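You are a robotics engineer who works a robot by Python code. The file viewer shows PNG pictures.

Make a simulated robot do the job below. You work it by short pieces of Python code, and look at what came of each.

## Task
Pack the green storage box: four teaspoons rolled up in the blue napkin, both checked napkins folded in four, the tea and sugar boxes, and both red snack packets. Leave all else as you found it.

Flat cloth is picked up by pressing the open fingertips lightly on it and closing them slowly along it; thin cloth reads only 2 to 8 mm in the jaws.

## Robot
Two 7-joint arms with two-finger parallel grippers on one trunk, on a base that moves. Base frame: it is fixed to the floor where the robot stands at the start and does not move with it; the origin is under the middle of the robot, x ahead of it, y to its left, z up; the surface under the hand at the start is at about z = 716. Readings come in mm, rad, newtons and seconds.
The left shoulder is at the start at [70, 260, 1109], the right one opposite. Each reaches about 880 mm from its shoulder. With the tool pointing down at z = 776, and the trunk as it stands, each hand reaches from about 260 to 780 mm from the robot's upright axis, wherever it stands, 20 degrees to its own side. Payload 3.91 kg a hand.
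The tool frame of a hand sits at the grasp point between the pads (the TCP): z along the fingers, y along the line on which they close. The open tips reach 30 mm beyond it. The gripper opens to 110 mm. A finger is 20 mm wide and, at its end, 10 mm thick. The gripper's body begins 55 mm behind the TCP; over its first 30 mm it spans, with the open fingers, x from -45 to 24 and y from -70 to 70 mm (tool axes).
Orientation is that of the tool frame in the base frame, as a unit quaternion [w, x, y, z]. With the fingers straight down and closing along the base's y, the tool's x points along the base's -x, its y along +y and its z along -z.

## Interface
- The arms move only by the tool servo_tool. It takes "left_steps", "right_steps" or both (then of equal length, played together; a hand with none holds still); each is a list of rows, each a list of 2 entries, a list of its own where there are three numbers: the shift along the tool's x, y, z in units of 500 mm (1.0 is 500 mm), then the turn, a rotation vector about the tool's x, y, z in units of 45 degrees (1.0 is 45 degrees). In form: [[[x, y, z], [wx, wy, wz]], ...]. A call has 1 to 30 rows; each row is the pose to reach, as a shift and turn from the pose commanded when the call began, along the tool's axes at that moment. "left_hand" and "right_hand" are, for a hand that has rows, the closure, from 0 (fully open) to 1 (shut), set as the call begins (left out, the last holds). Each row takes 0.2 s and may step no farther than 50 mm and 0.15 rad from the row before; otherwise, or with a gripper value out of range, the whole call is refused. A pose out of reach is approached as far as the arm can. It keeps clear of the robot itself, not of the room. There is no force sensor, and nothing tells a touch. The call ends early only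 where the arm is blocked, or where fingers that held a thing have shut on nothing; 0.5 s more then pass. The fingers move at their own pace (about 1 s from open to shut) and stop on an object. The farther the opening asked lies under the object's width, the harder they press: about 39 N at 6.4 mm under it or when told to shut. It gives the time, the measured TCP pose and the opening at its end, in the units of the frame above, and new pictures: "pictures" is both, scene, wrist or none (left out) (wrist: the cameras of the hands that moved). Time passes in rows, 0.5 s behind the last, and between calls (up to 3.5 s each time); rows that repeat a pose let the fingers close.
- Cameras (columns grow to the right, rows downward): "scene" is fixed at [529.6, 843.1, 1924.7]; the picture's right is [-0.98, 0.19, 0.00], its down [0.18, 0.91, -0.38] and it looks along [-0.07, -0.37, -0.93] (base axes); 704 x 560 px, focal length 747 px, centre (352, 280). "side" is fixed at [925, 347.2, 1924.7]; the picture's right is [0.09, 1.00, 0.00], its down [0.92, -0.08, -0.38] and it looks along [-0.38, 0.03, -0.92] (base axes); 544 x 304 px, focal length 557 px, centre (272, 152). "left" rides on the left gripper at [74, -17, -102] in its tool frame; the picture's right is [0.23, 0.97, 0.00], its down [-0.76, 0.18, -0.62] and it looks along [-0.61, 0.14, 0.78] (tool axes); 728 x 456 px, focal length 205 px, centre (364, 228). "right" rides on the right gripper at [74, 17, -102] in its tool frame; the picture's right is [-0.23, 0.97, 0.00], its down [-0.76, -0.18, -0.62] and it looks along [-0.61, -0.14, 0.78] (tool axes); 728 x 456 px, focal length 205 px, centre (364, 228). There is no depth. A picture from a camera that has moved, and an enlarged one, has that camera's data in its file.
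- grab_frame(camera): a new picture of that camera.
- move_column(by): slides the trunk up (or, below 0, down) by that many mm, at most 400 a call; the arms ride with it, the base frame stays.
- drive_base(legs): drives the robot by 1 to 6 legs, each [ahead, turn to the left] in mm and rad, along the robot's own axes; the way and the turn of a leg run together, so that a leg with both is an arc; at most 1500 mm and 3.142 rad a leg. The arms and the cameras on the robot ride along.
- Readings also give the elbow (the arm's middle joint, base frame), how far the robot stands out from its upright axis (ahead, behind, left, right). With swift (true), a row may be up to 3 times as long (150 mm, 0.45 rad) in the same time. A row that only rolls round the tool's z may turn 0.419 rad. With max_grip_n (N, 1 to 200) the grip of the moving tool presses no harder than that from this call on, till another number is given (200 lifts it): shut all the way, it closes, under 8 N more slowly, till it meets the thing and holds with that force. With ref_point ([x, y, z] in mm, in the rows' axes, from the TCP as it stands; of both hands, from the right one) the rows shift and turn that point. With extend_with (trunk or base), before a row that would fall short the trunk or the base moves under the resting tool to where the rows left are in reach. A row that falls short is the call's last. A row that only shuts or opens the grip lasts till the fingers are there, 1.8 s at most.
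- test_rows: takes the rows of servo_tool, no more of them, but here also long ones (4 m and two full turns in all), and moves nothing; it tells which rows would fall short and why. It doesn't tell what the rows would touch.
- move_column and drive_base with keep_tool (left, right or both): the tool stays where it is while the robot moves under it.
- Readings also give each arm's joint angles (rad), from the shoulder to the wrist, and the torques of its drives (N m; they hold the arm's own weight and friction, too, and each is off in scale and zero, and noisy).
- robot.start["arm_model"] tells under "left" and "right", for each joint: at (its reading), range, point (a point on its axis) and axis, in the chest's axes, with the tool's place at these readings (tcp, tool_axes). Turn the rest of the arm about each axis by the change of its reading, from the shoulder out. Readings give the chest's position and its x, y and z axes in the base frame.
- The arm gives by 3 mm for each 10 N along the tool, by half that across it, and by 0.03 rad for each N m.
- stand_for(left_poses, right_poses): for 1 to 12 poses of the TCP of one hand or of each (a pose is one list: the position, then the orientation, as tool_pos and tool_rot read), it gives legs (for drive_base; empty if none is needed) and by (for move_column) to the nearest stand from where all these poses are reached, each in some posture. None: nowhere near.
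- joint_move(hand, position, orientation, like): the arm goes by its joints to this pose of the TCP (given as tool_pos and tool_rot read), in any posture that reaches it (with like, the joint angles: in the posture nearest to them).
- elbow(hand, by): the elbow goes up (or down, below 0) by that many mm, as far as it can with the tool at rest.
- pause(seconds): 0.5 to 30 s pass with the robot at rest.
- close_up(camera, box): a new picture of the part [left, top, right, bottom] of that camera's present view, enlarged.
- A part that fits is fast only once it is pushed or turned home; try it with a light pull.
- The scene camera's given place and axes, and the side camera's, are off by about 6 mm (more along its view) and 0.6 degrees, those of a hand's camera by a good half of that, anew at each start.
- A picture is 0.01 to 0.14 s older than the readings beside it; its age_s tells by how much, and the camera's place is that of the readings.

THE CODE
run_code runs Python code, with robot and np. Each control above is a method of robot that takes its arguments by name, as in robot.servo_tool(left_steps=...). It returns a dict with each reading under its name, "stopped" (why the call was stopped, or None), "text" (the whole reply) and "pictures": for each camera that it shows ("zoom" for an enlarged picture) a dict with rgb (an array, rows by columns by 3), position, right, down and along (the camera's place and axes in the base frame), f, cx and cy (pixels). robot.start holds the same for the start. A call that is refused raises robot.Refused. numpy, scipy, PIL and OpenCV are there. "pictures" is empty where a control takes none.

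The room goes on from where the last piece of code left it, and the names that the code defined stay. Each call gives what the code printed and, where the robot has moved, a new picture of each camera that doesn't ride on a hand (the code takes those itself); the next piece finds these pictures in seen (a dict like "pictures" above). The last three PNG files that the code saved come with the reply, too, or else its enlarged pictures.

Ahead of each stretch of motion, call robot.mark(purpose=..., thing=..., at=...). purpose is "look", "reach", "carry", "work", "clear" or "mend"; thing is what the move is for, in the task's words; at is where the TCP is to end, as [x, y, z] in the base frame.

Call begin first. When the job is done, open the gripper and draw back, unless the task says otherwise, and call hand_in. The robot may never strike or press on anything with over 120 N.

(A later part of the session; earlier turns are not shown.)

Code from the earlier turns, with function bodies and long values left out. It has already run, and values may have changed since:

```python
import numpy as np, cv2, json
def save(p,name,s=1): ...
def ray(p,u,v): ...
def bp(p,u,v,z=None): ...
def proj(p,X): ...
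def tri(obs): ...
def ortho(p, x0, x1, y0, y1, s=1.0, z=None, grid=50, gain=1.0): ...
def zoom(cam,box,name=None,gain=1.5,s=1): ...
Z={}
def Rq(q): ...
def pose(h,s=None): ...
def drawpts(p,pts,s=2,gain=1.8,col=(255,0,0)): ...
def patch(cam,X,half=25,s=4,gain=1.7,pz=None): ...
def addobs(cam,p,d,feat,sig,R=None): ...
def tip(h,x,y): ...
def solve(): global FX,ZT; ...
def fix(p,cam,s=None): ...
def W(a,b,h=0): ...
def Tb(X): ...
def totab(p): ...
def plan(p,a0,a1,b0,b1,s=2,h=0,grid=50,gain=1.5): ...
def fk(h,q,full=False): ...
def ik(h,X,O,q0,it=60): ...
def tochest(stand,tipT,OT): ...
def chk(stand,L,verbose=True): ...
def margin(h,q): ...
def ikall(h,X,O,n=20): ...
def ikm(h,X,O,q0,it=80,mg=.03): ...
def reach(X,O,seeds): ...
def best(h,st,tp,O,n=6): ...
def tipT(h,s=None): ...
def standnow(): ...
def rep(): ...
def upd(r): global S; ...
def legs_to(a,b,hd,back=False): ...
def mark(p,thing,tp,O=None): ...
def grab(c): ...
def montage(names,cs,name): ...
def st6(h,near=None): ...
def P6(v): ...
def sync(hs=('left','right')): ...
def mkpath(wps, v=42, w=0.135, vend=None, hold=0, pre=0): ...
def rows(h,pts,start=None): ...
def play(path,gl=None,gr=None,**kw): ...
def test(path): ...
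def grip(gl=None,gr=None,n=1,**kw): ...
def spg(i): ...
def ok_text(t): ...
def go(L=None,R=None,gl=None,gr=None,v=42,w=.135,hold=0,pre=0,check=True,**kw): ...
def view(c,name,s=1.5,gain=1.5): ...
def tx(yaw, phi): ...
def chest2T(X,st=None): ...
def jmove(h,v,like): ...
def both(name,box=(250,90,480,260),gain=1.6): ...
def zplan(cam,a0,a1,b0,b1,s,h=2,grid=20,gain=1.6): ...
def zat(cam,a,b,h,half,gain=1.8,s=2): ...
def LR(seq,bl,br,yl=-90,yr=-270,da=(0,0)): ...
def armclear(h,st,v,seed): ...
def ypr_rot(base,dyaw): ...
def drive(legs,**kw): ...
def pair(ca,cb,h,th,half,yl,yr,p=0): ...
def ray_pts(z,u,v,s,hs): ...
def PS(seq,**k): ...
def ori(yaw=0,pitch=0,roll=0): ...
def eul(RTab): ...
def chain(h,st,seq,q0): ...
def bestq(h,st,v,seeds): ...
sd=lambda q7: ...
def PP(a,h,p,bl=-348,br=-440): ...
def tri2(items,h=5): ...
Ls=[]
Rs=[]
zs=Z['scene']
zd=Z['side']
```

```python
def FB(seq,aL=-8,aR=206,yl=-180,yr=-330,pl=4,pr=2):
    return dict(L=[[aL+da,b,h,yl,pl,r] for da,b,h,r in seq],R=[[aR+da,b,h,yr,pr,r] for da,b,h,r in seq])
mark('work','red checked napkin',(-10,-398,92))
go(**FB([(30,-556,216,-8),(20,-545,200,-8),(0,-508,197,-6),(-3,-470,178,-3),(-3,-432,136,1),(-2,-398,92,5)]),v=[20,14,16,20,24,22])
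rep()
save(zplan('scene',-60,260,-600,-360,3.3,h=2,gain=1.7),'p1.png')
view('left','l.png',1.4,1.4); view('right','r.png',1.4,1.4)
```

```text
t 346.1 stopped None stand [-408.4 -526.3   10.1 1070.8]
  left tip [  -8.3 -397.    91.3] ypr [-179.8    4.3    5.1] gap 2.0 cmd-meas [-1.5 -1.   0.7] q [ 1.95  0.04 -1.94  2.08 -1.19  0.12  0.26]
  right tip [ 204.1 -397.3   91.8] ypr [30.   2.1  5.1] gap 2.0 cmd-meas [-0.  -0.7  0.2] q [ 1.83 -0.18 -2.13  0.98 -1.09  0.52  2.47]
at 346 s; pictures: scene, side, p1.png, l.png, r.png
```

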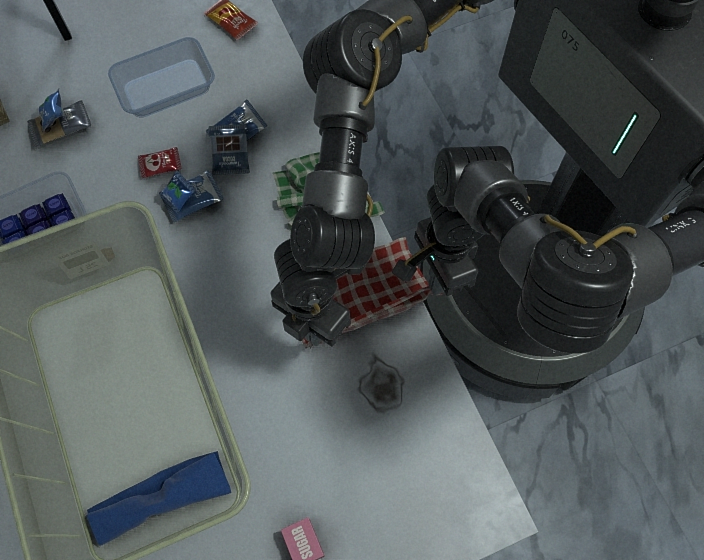

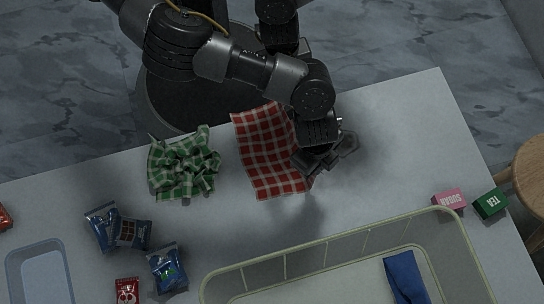

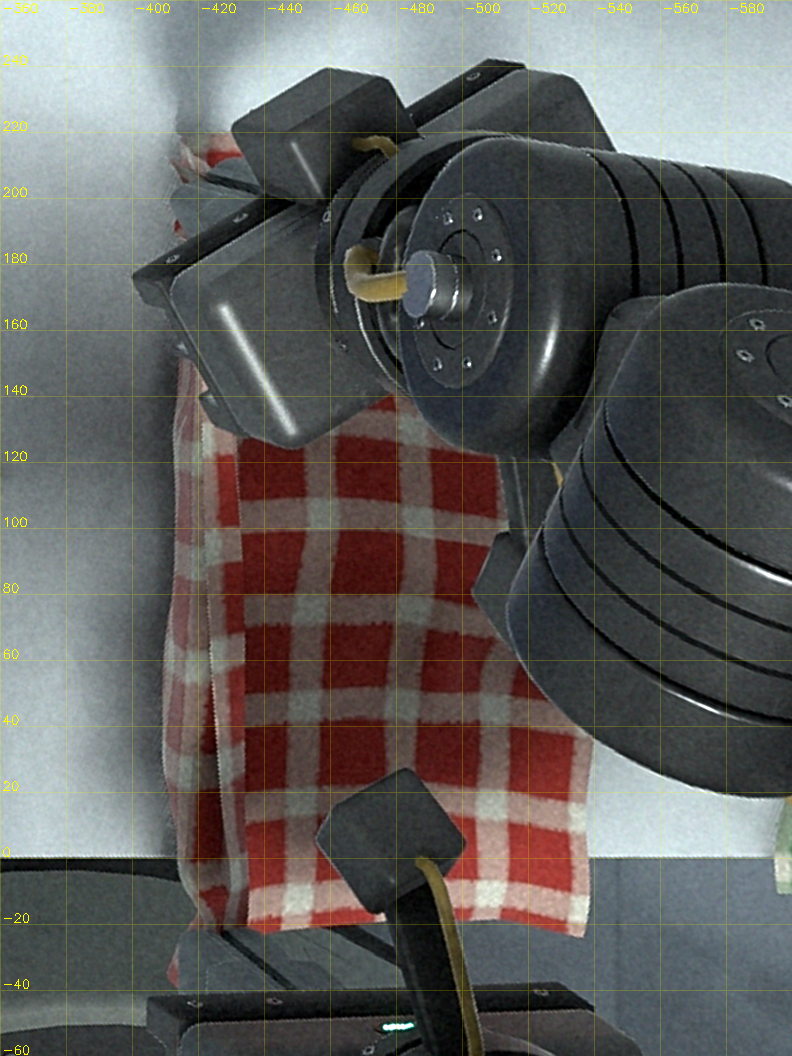

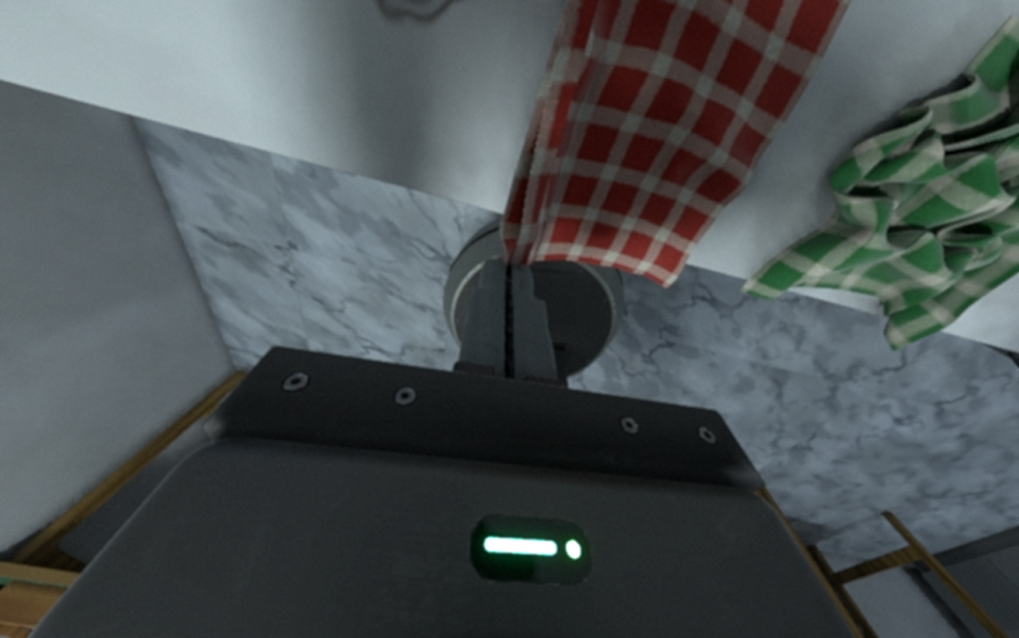

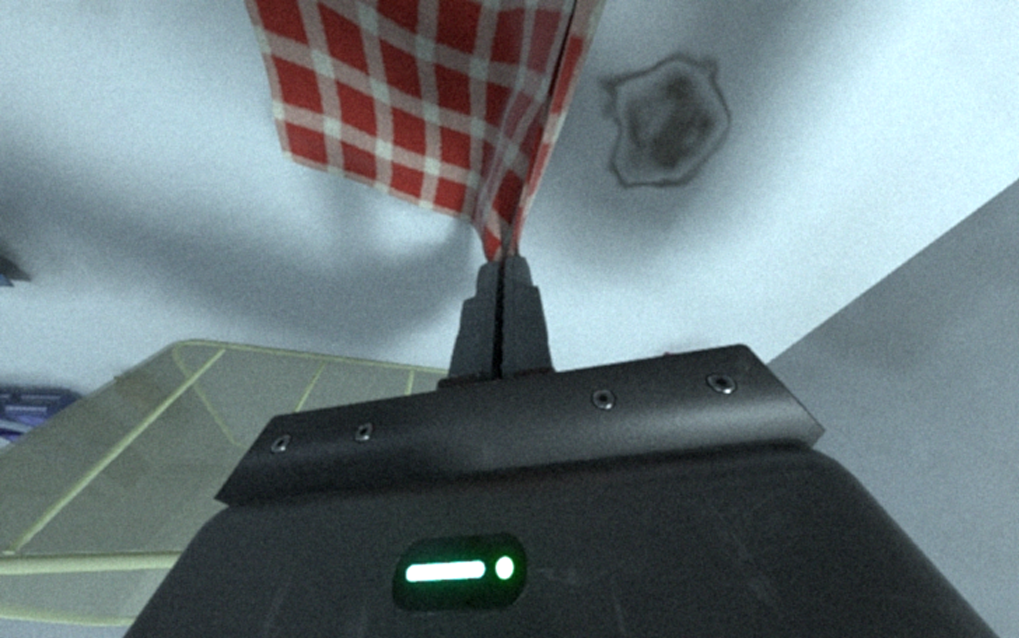

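```python
save(zplan('side',-60,260,-600,-360,3.3,h=2,gain=1.7),'p1.png')
save(zplan('right',100,260,-600,-360,3.3,h=2,gain=1.7),'p2.png')
```

```text
at 346 s; pictures: p1.png, p2.png
```

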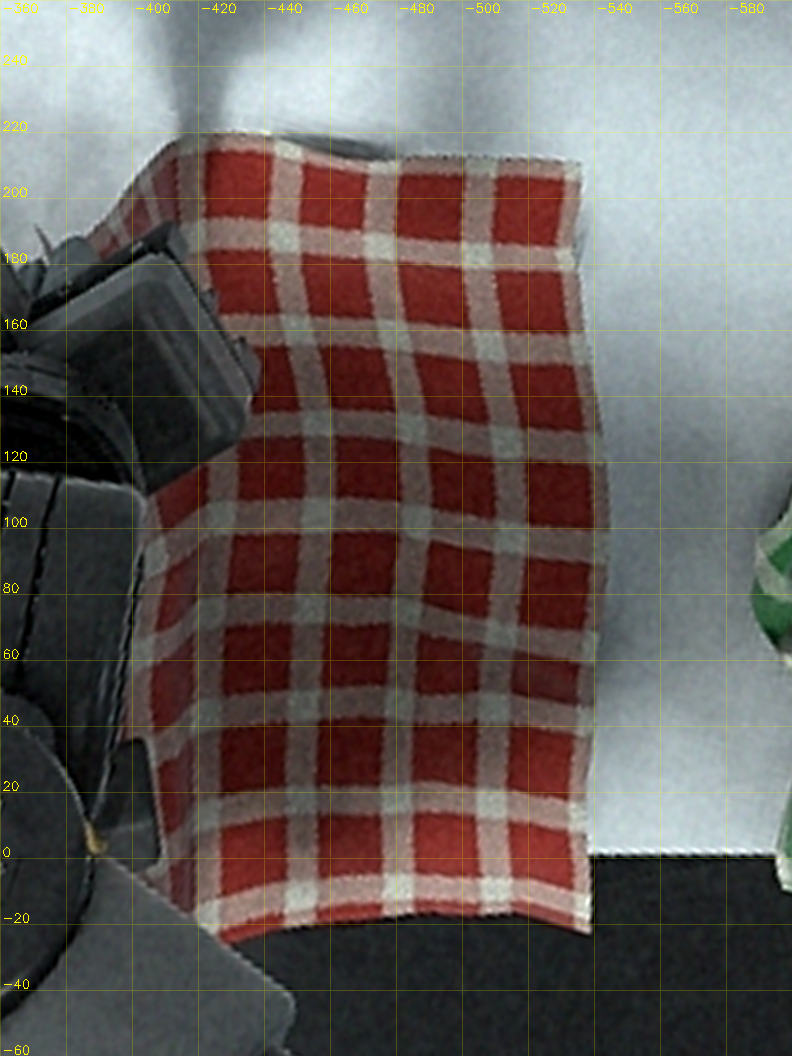

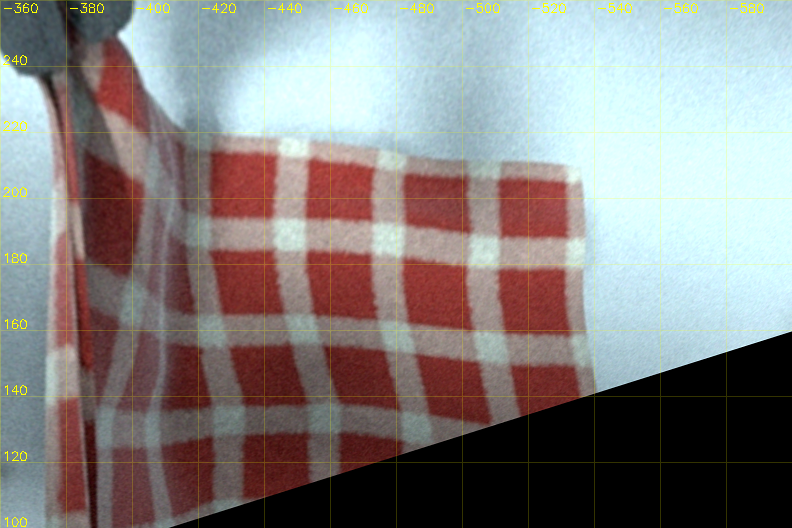

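```python
mark('work','red checked napkin',(-11,-496,7))
go(**FB([(-2,-422,78,6),(-3,-456,59,6),(-3,-483,33,5),(-3,-496,8,4)]),v=[18,20,18,12])
rep()
save(zplan('side',-60,260,-600,-360,3.3,h=4,gain=1.7),'p1.png')
view('left','l.png',1.4,1.4); view('right','r.png',1.4,1.4)
```

```text
t 348.4 stopped None stand [-409.2 -526.2   10.1 1070.2]
  left tip [  -9.9 -495.2    8. ] ypr [-179.9    4.3    4.2] gap 2.0 cmd-meas [-0.9 -0.8  0.1] q [ 1.78 -0.24 -2.01  1.82 -1.14  0.03  0.29]
  right tip [ 203.1 -494.4   11.5] ypr [30.2  1.6  4.4] gap 2.2 cmd-meas [-0.3 -1.4 -3.5] q [ 1.73  0.07 -2.13  1.27 -1.    0.29  2.47]
at 348 s; pictures: scene, side, p1.png, l.png, r.png
```

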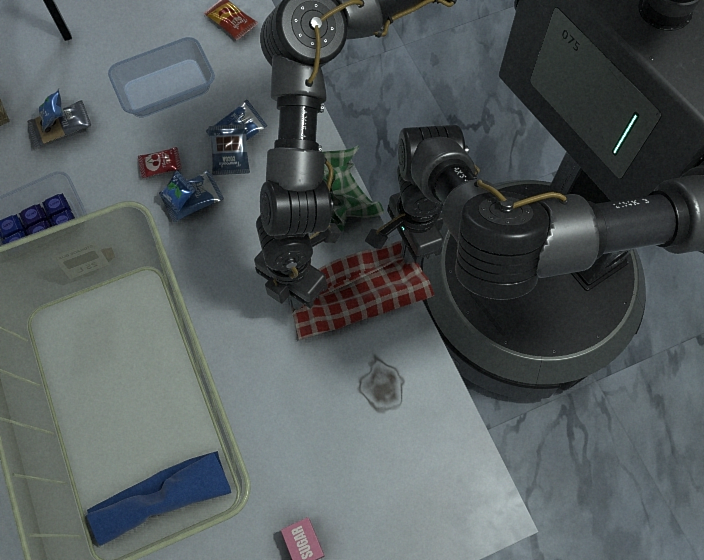

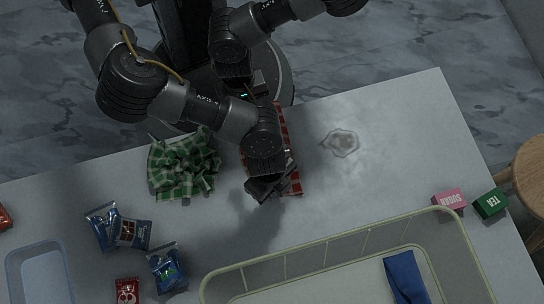

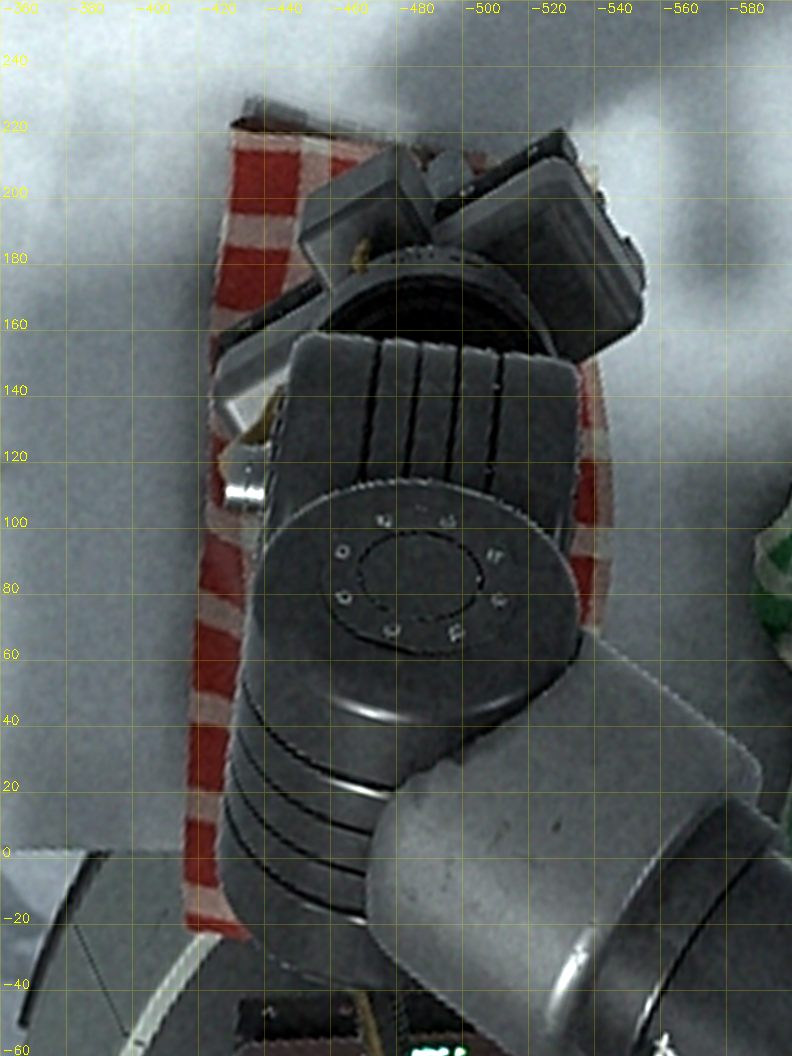

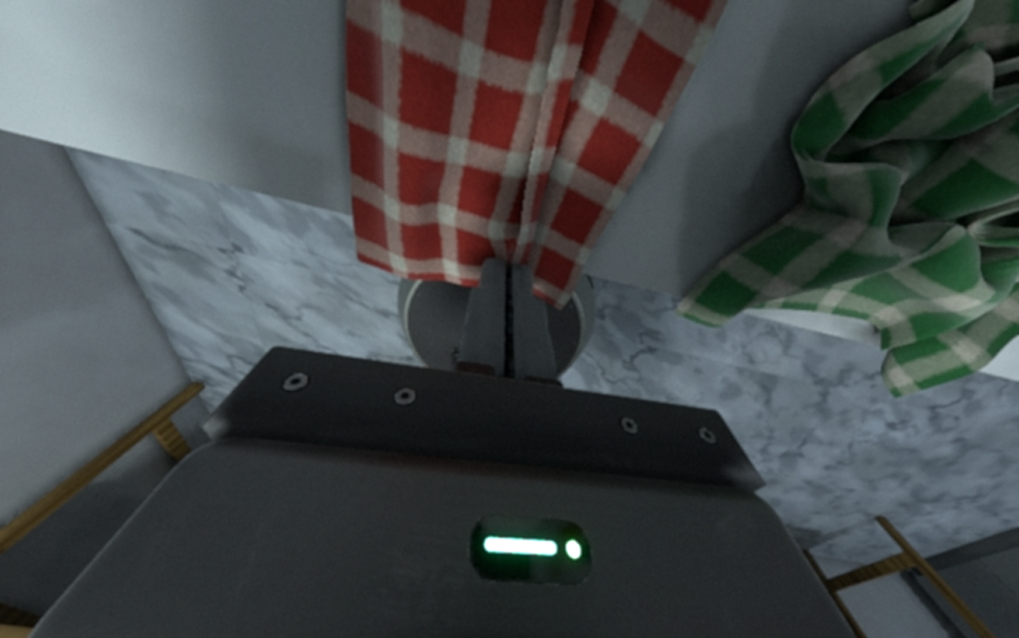

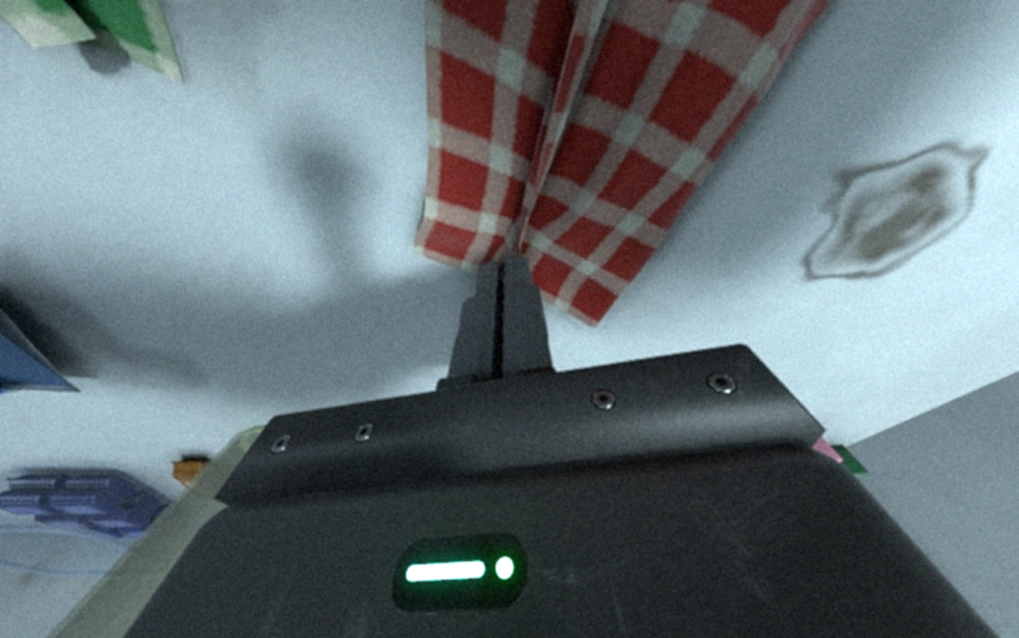

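```python
z=fix(zoom('right',[280,60,480,250]),'right'); save(np.clip(z['rgb']*1.7,0,255).astype('u1'),'p3.png',1.6)
save(zplan('scene',-60,260,-600,-360,3.6,h=4,gain=1.7),'p1.png')
z=fix(zoom('left',[280,60,480,250]),'left'); save(np.clip(z['rgb']*1.7,0,255).astype('u1'),'p2.png',1.6)
```

```text
at 348 s; pictures: p3.png, p1.png, p2.png
```

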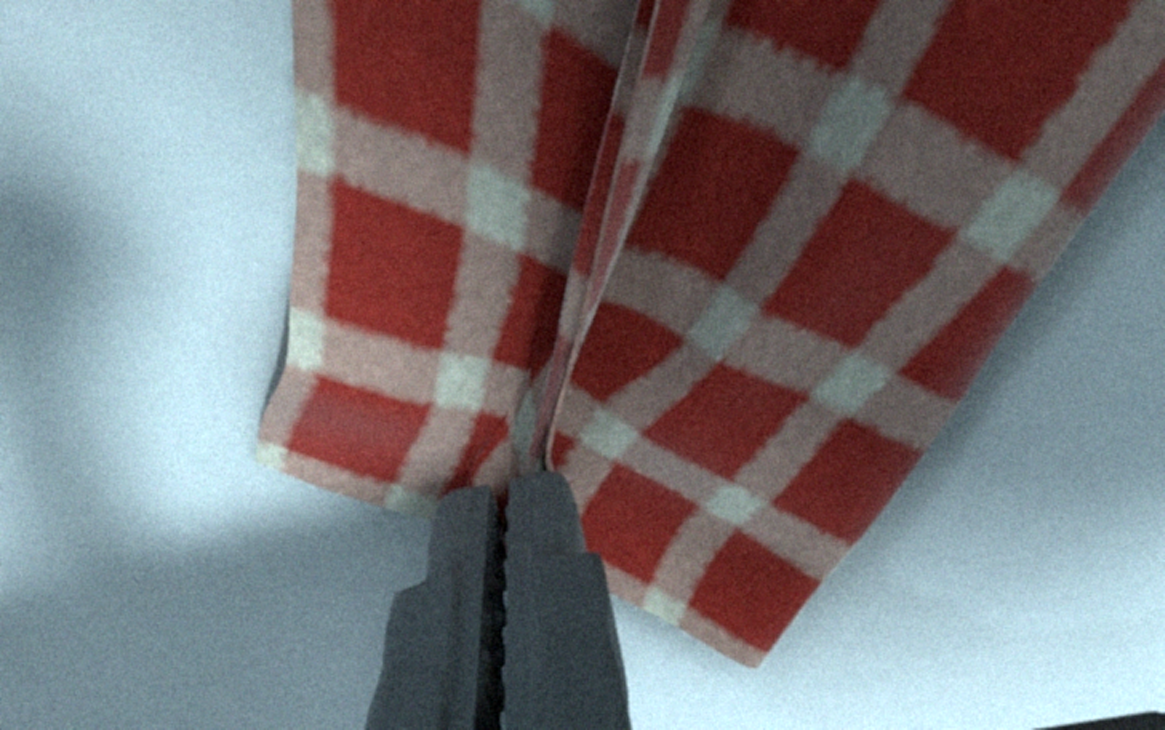

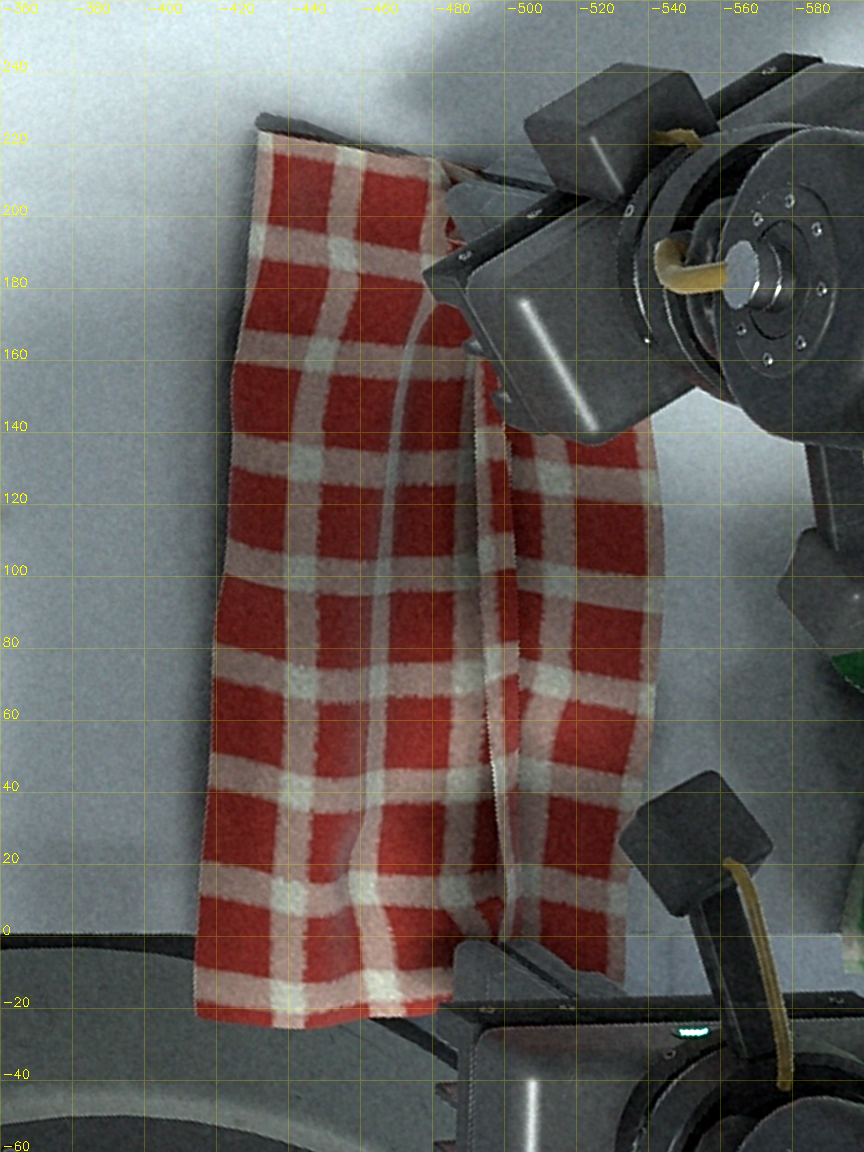

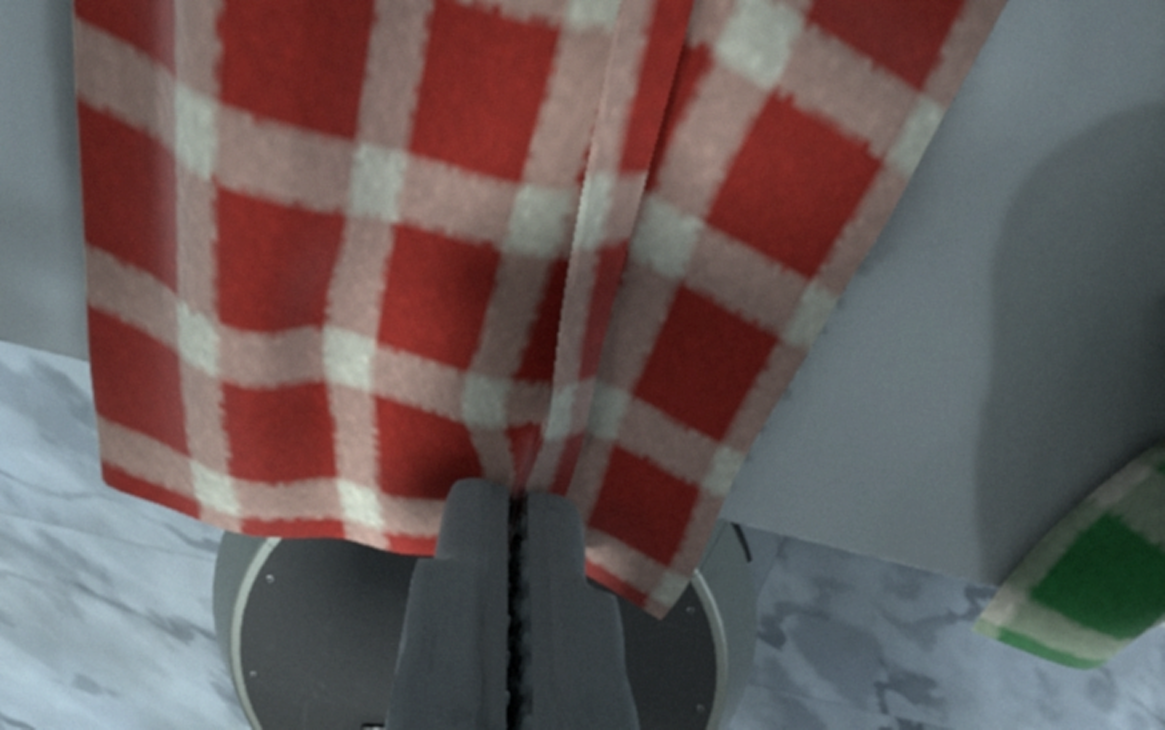

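```python
go(R=[[200,-484,32,-330,2,4],[199,-470,42,-330,2,4],[202,-478,14,-330,2,4]],v=16)
mark('clear','red checked napkin',(-11,-496,70))
grip(gl=34,gr=34)
go(L=[[-12,-497,30,-180,4,4],[-40,-497,80,-180,8,2]],R=[[202,-479,34,-330,2,4],[206,-476,85,-330,2,4]],v=[14,26])
rep()
save(zplan('scene',-60,260,-600,-360,3.6,h=4,gain=1.7),'p1.png')
view('left','l.png',1.4,1.4); view('right','r.png',1.4,1.4)
```

```text
t 352.3 stopped None stand [-408.3 -526.3   10.1 1070.1]
  left tip [ -38.9 -496.5   79.3] ypr [179.9   8.1   2.1] gap 34.0 cmd-meas [-1.1 -0.5  0.7] q [ 1.92 -0.2  -1.85  2.05 -1.2   0.04  0.48]
  right tip [ 206.6 -475.6   84.2] ypr [30.2  1.9  4. ] gap 34.0 cmd-meas [-0.6 -0.3  0.8] q [ 1.85  0.04 -2.09  1.25 -1.09  0.4   2.48]
at 352 s; pictures: scene, side, p1.png, l.png, r.png
```

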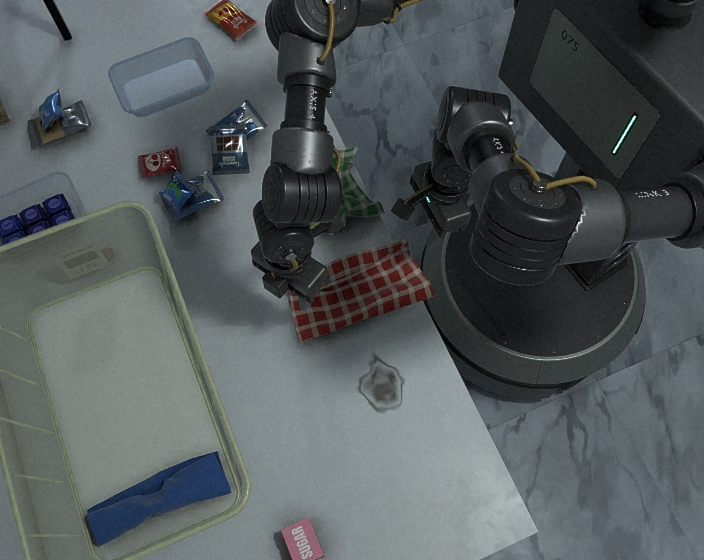

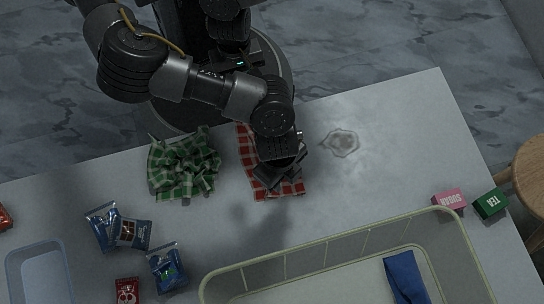

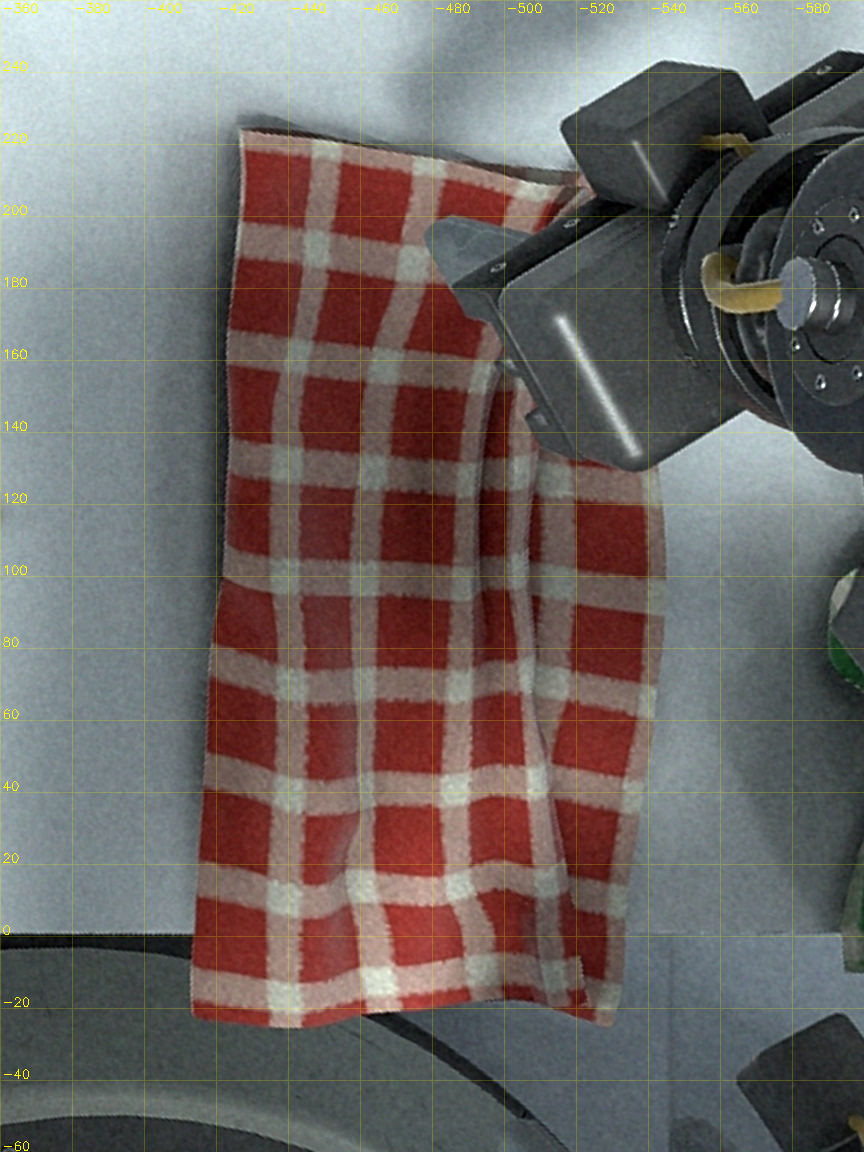

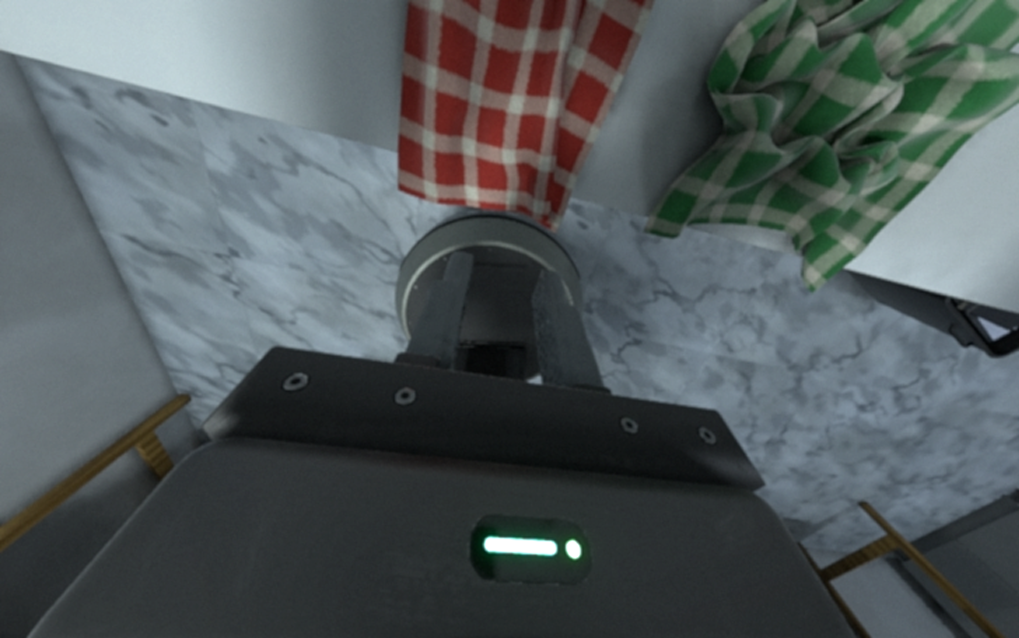

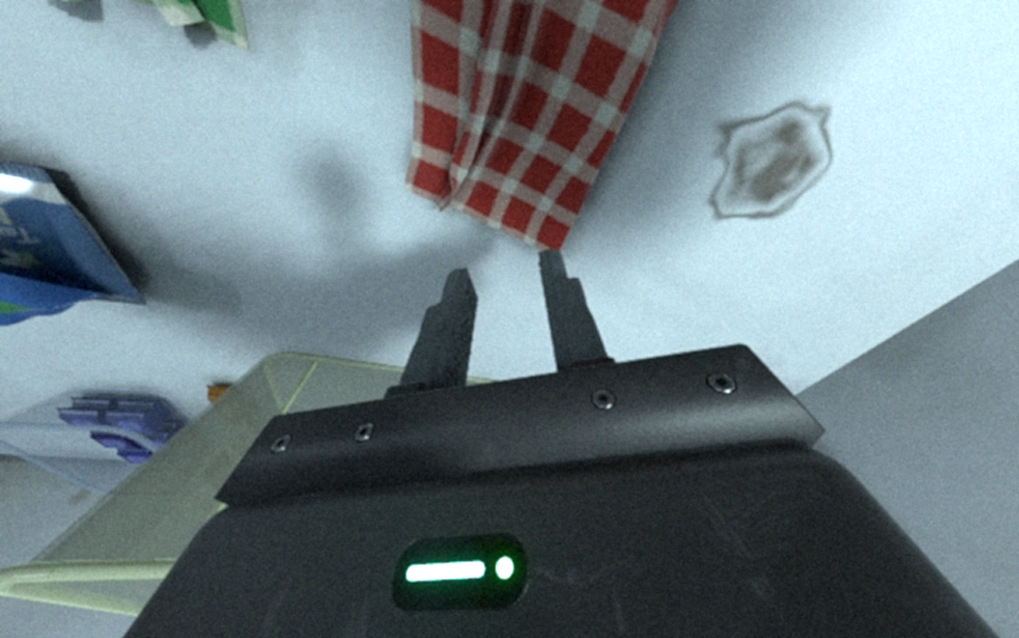

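```python
z=fix(zoom('right',[260,0,460,190]),'right'); save(np.clip(z['rgb']*1.7,0,255).astype('u1'),'p3.png',1.8)
z=fix(zoom('left',[260,0,480,190]),'left'); save(np.clip(z['rgb']*1.7,0,255).astype('u1'),'p2.png',1.8)
save(zplan('right',80,240,-570,-410,5.5,h=4,gain=1.7),'p1.png')
```

```text
at 352 s; pictures: p3.png, p2.png, p1.png
```

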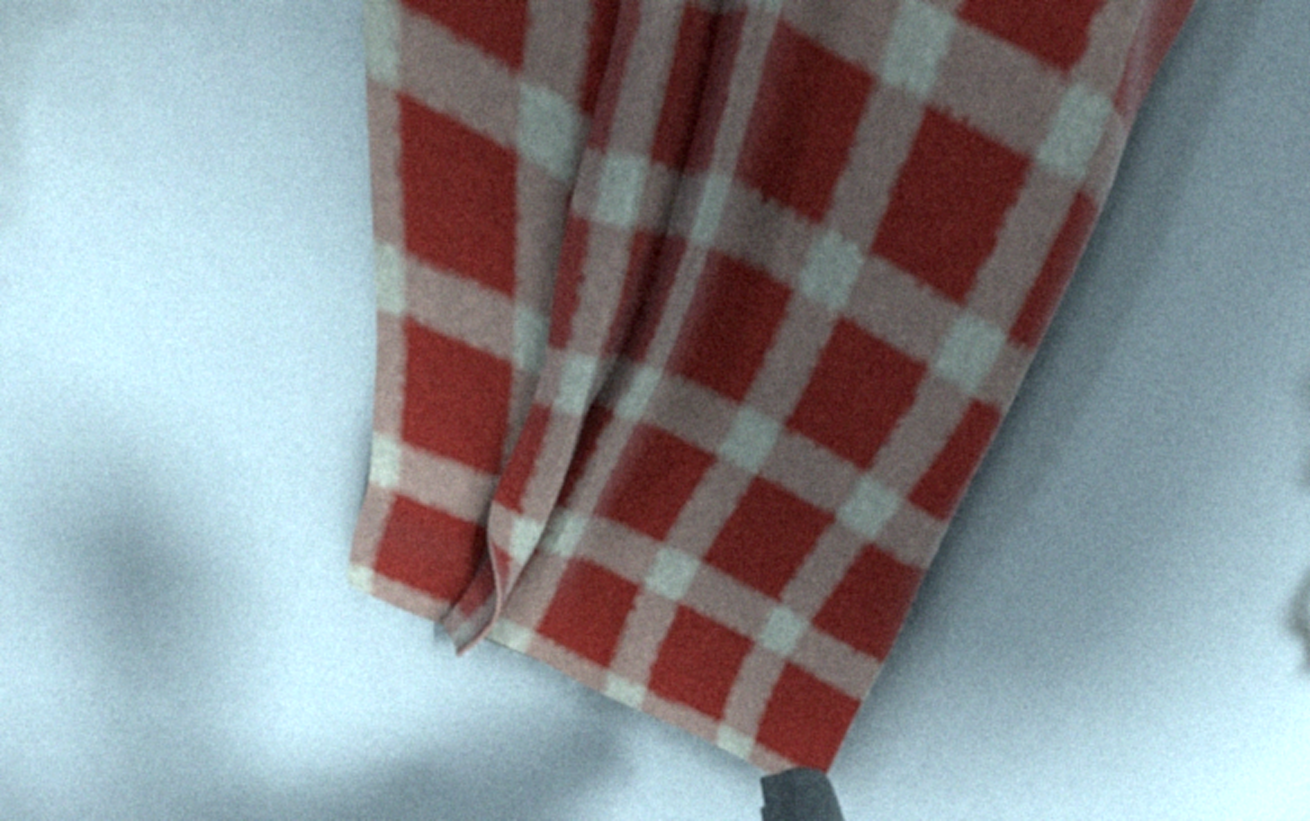

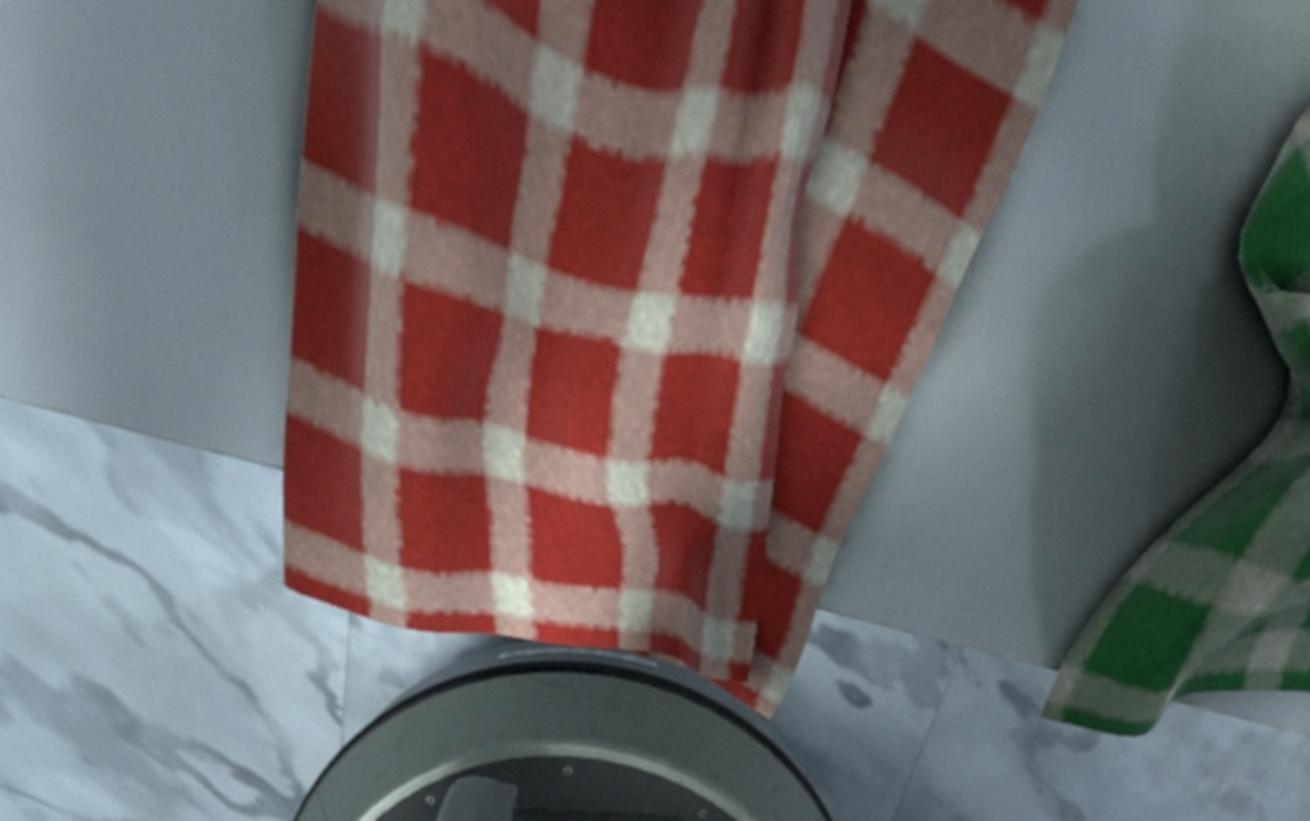

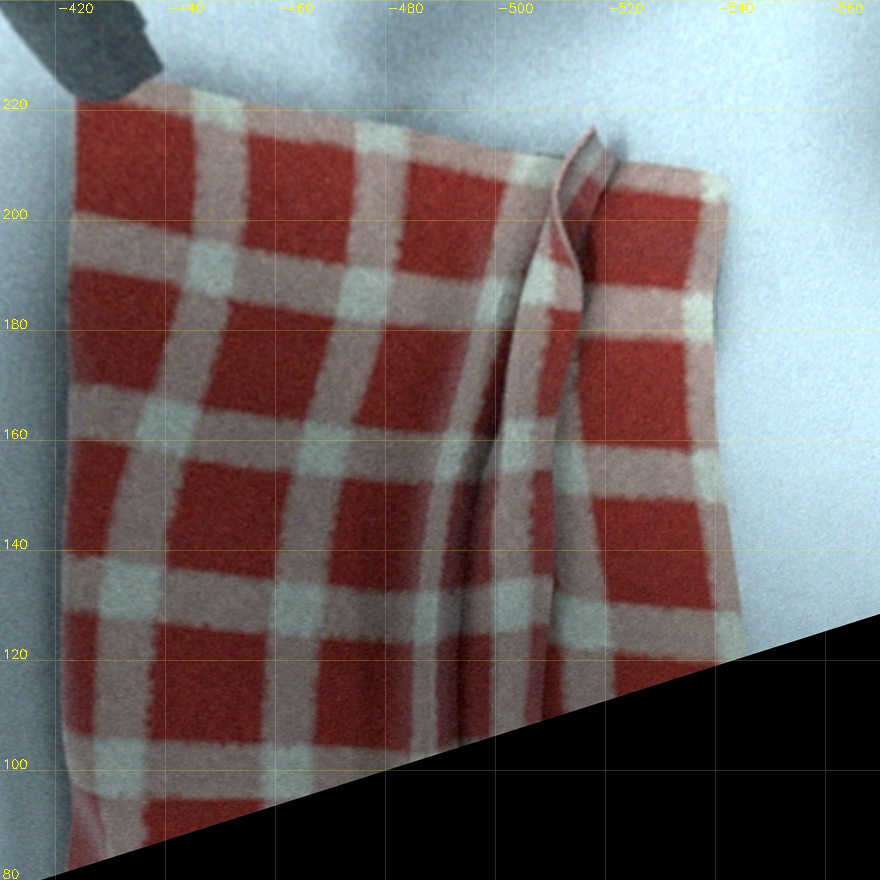

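```python
mark('work','red checked napkin',(172,-530,4))
go(R=[[185,-466,35,-290,0,0],[172,-468,9,-270,0,0],[172,-480,5,-270,0,0],[172,-510,4.5,-270,0,0],[172,-528,4,-270,0,0],[170,-534,30,-270,0,0],[120,-540,75,-270,10,4]],gr=42,v=[34,22,10,12,10,18,34])
rep()
save(zplan('scene',-60,260,-600,-360,3.6,h=4,gain=1.7),'p1.png')
save(zplan('side',-60,260,-600,-360,3.6,h=4,gain=1.7),'p2.png')
view('right','r.png',1.4,1.4)
```

```text
t 356.6 stopped None stand [-408.  -526.8   10.1 1070.1]
  left tip [ -38.5 -496.7   78.7] ypr [179.9   8.1   2.1] gap 34.0 cmd-meas [-1.4 -0.3  1.3] q [ 1.92 -0.2  -1.85  2.05 -1.2   0.04  0.48]
  right tip [ 120.4 -539.6   74.5] ypr [90.  10.   4.1] gap 42.0 cmd-meas [-0.4 -0.3  0.5] q [ 1.93  0.24 -2.08  1.92 -1.03  0.    1.81]
at 357 s; pictures: scene, side, p1.png, p2.png, r.png
```

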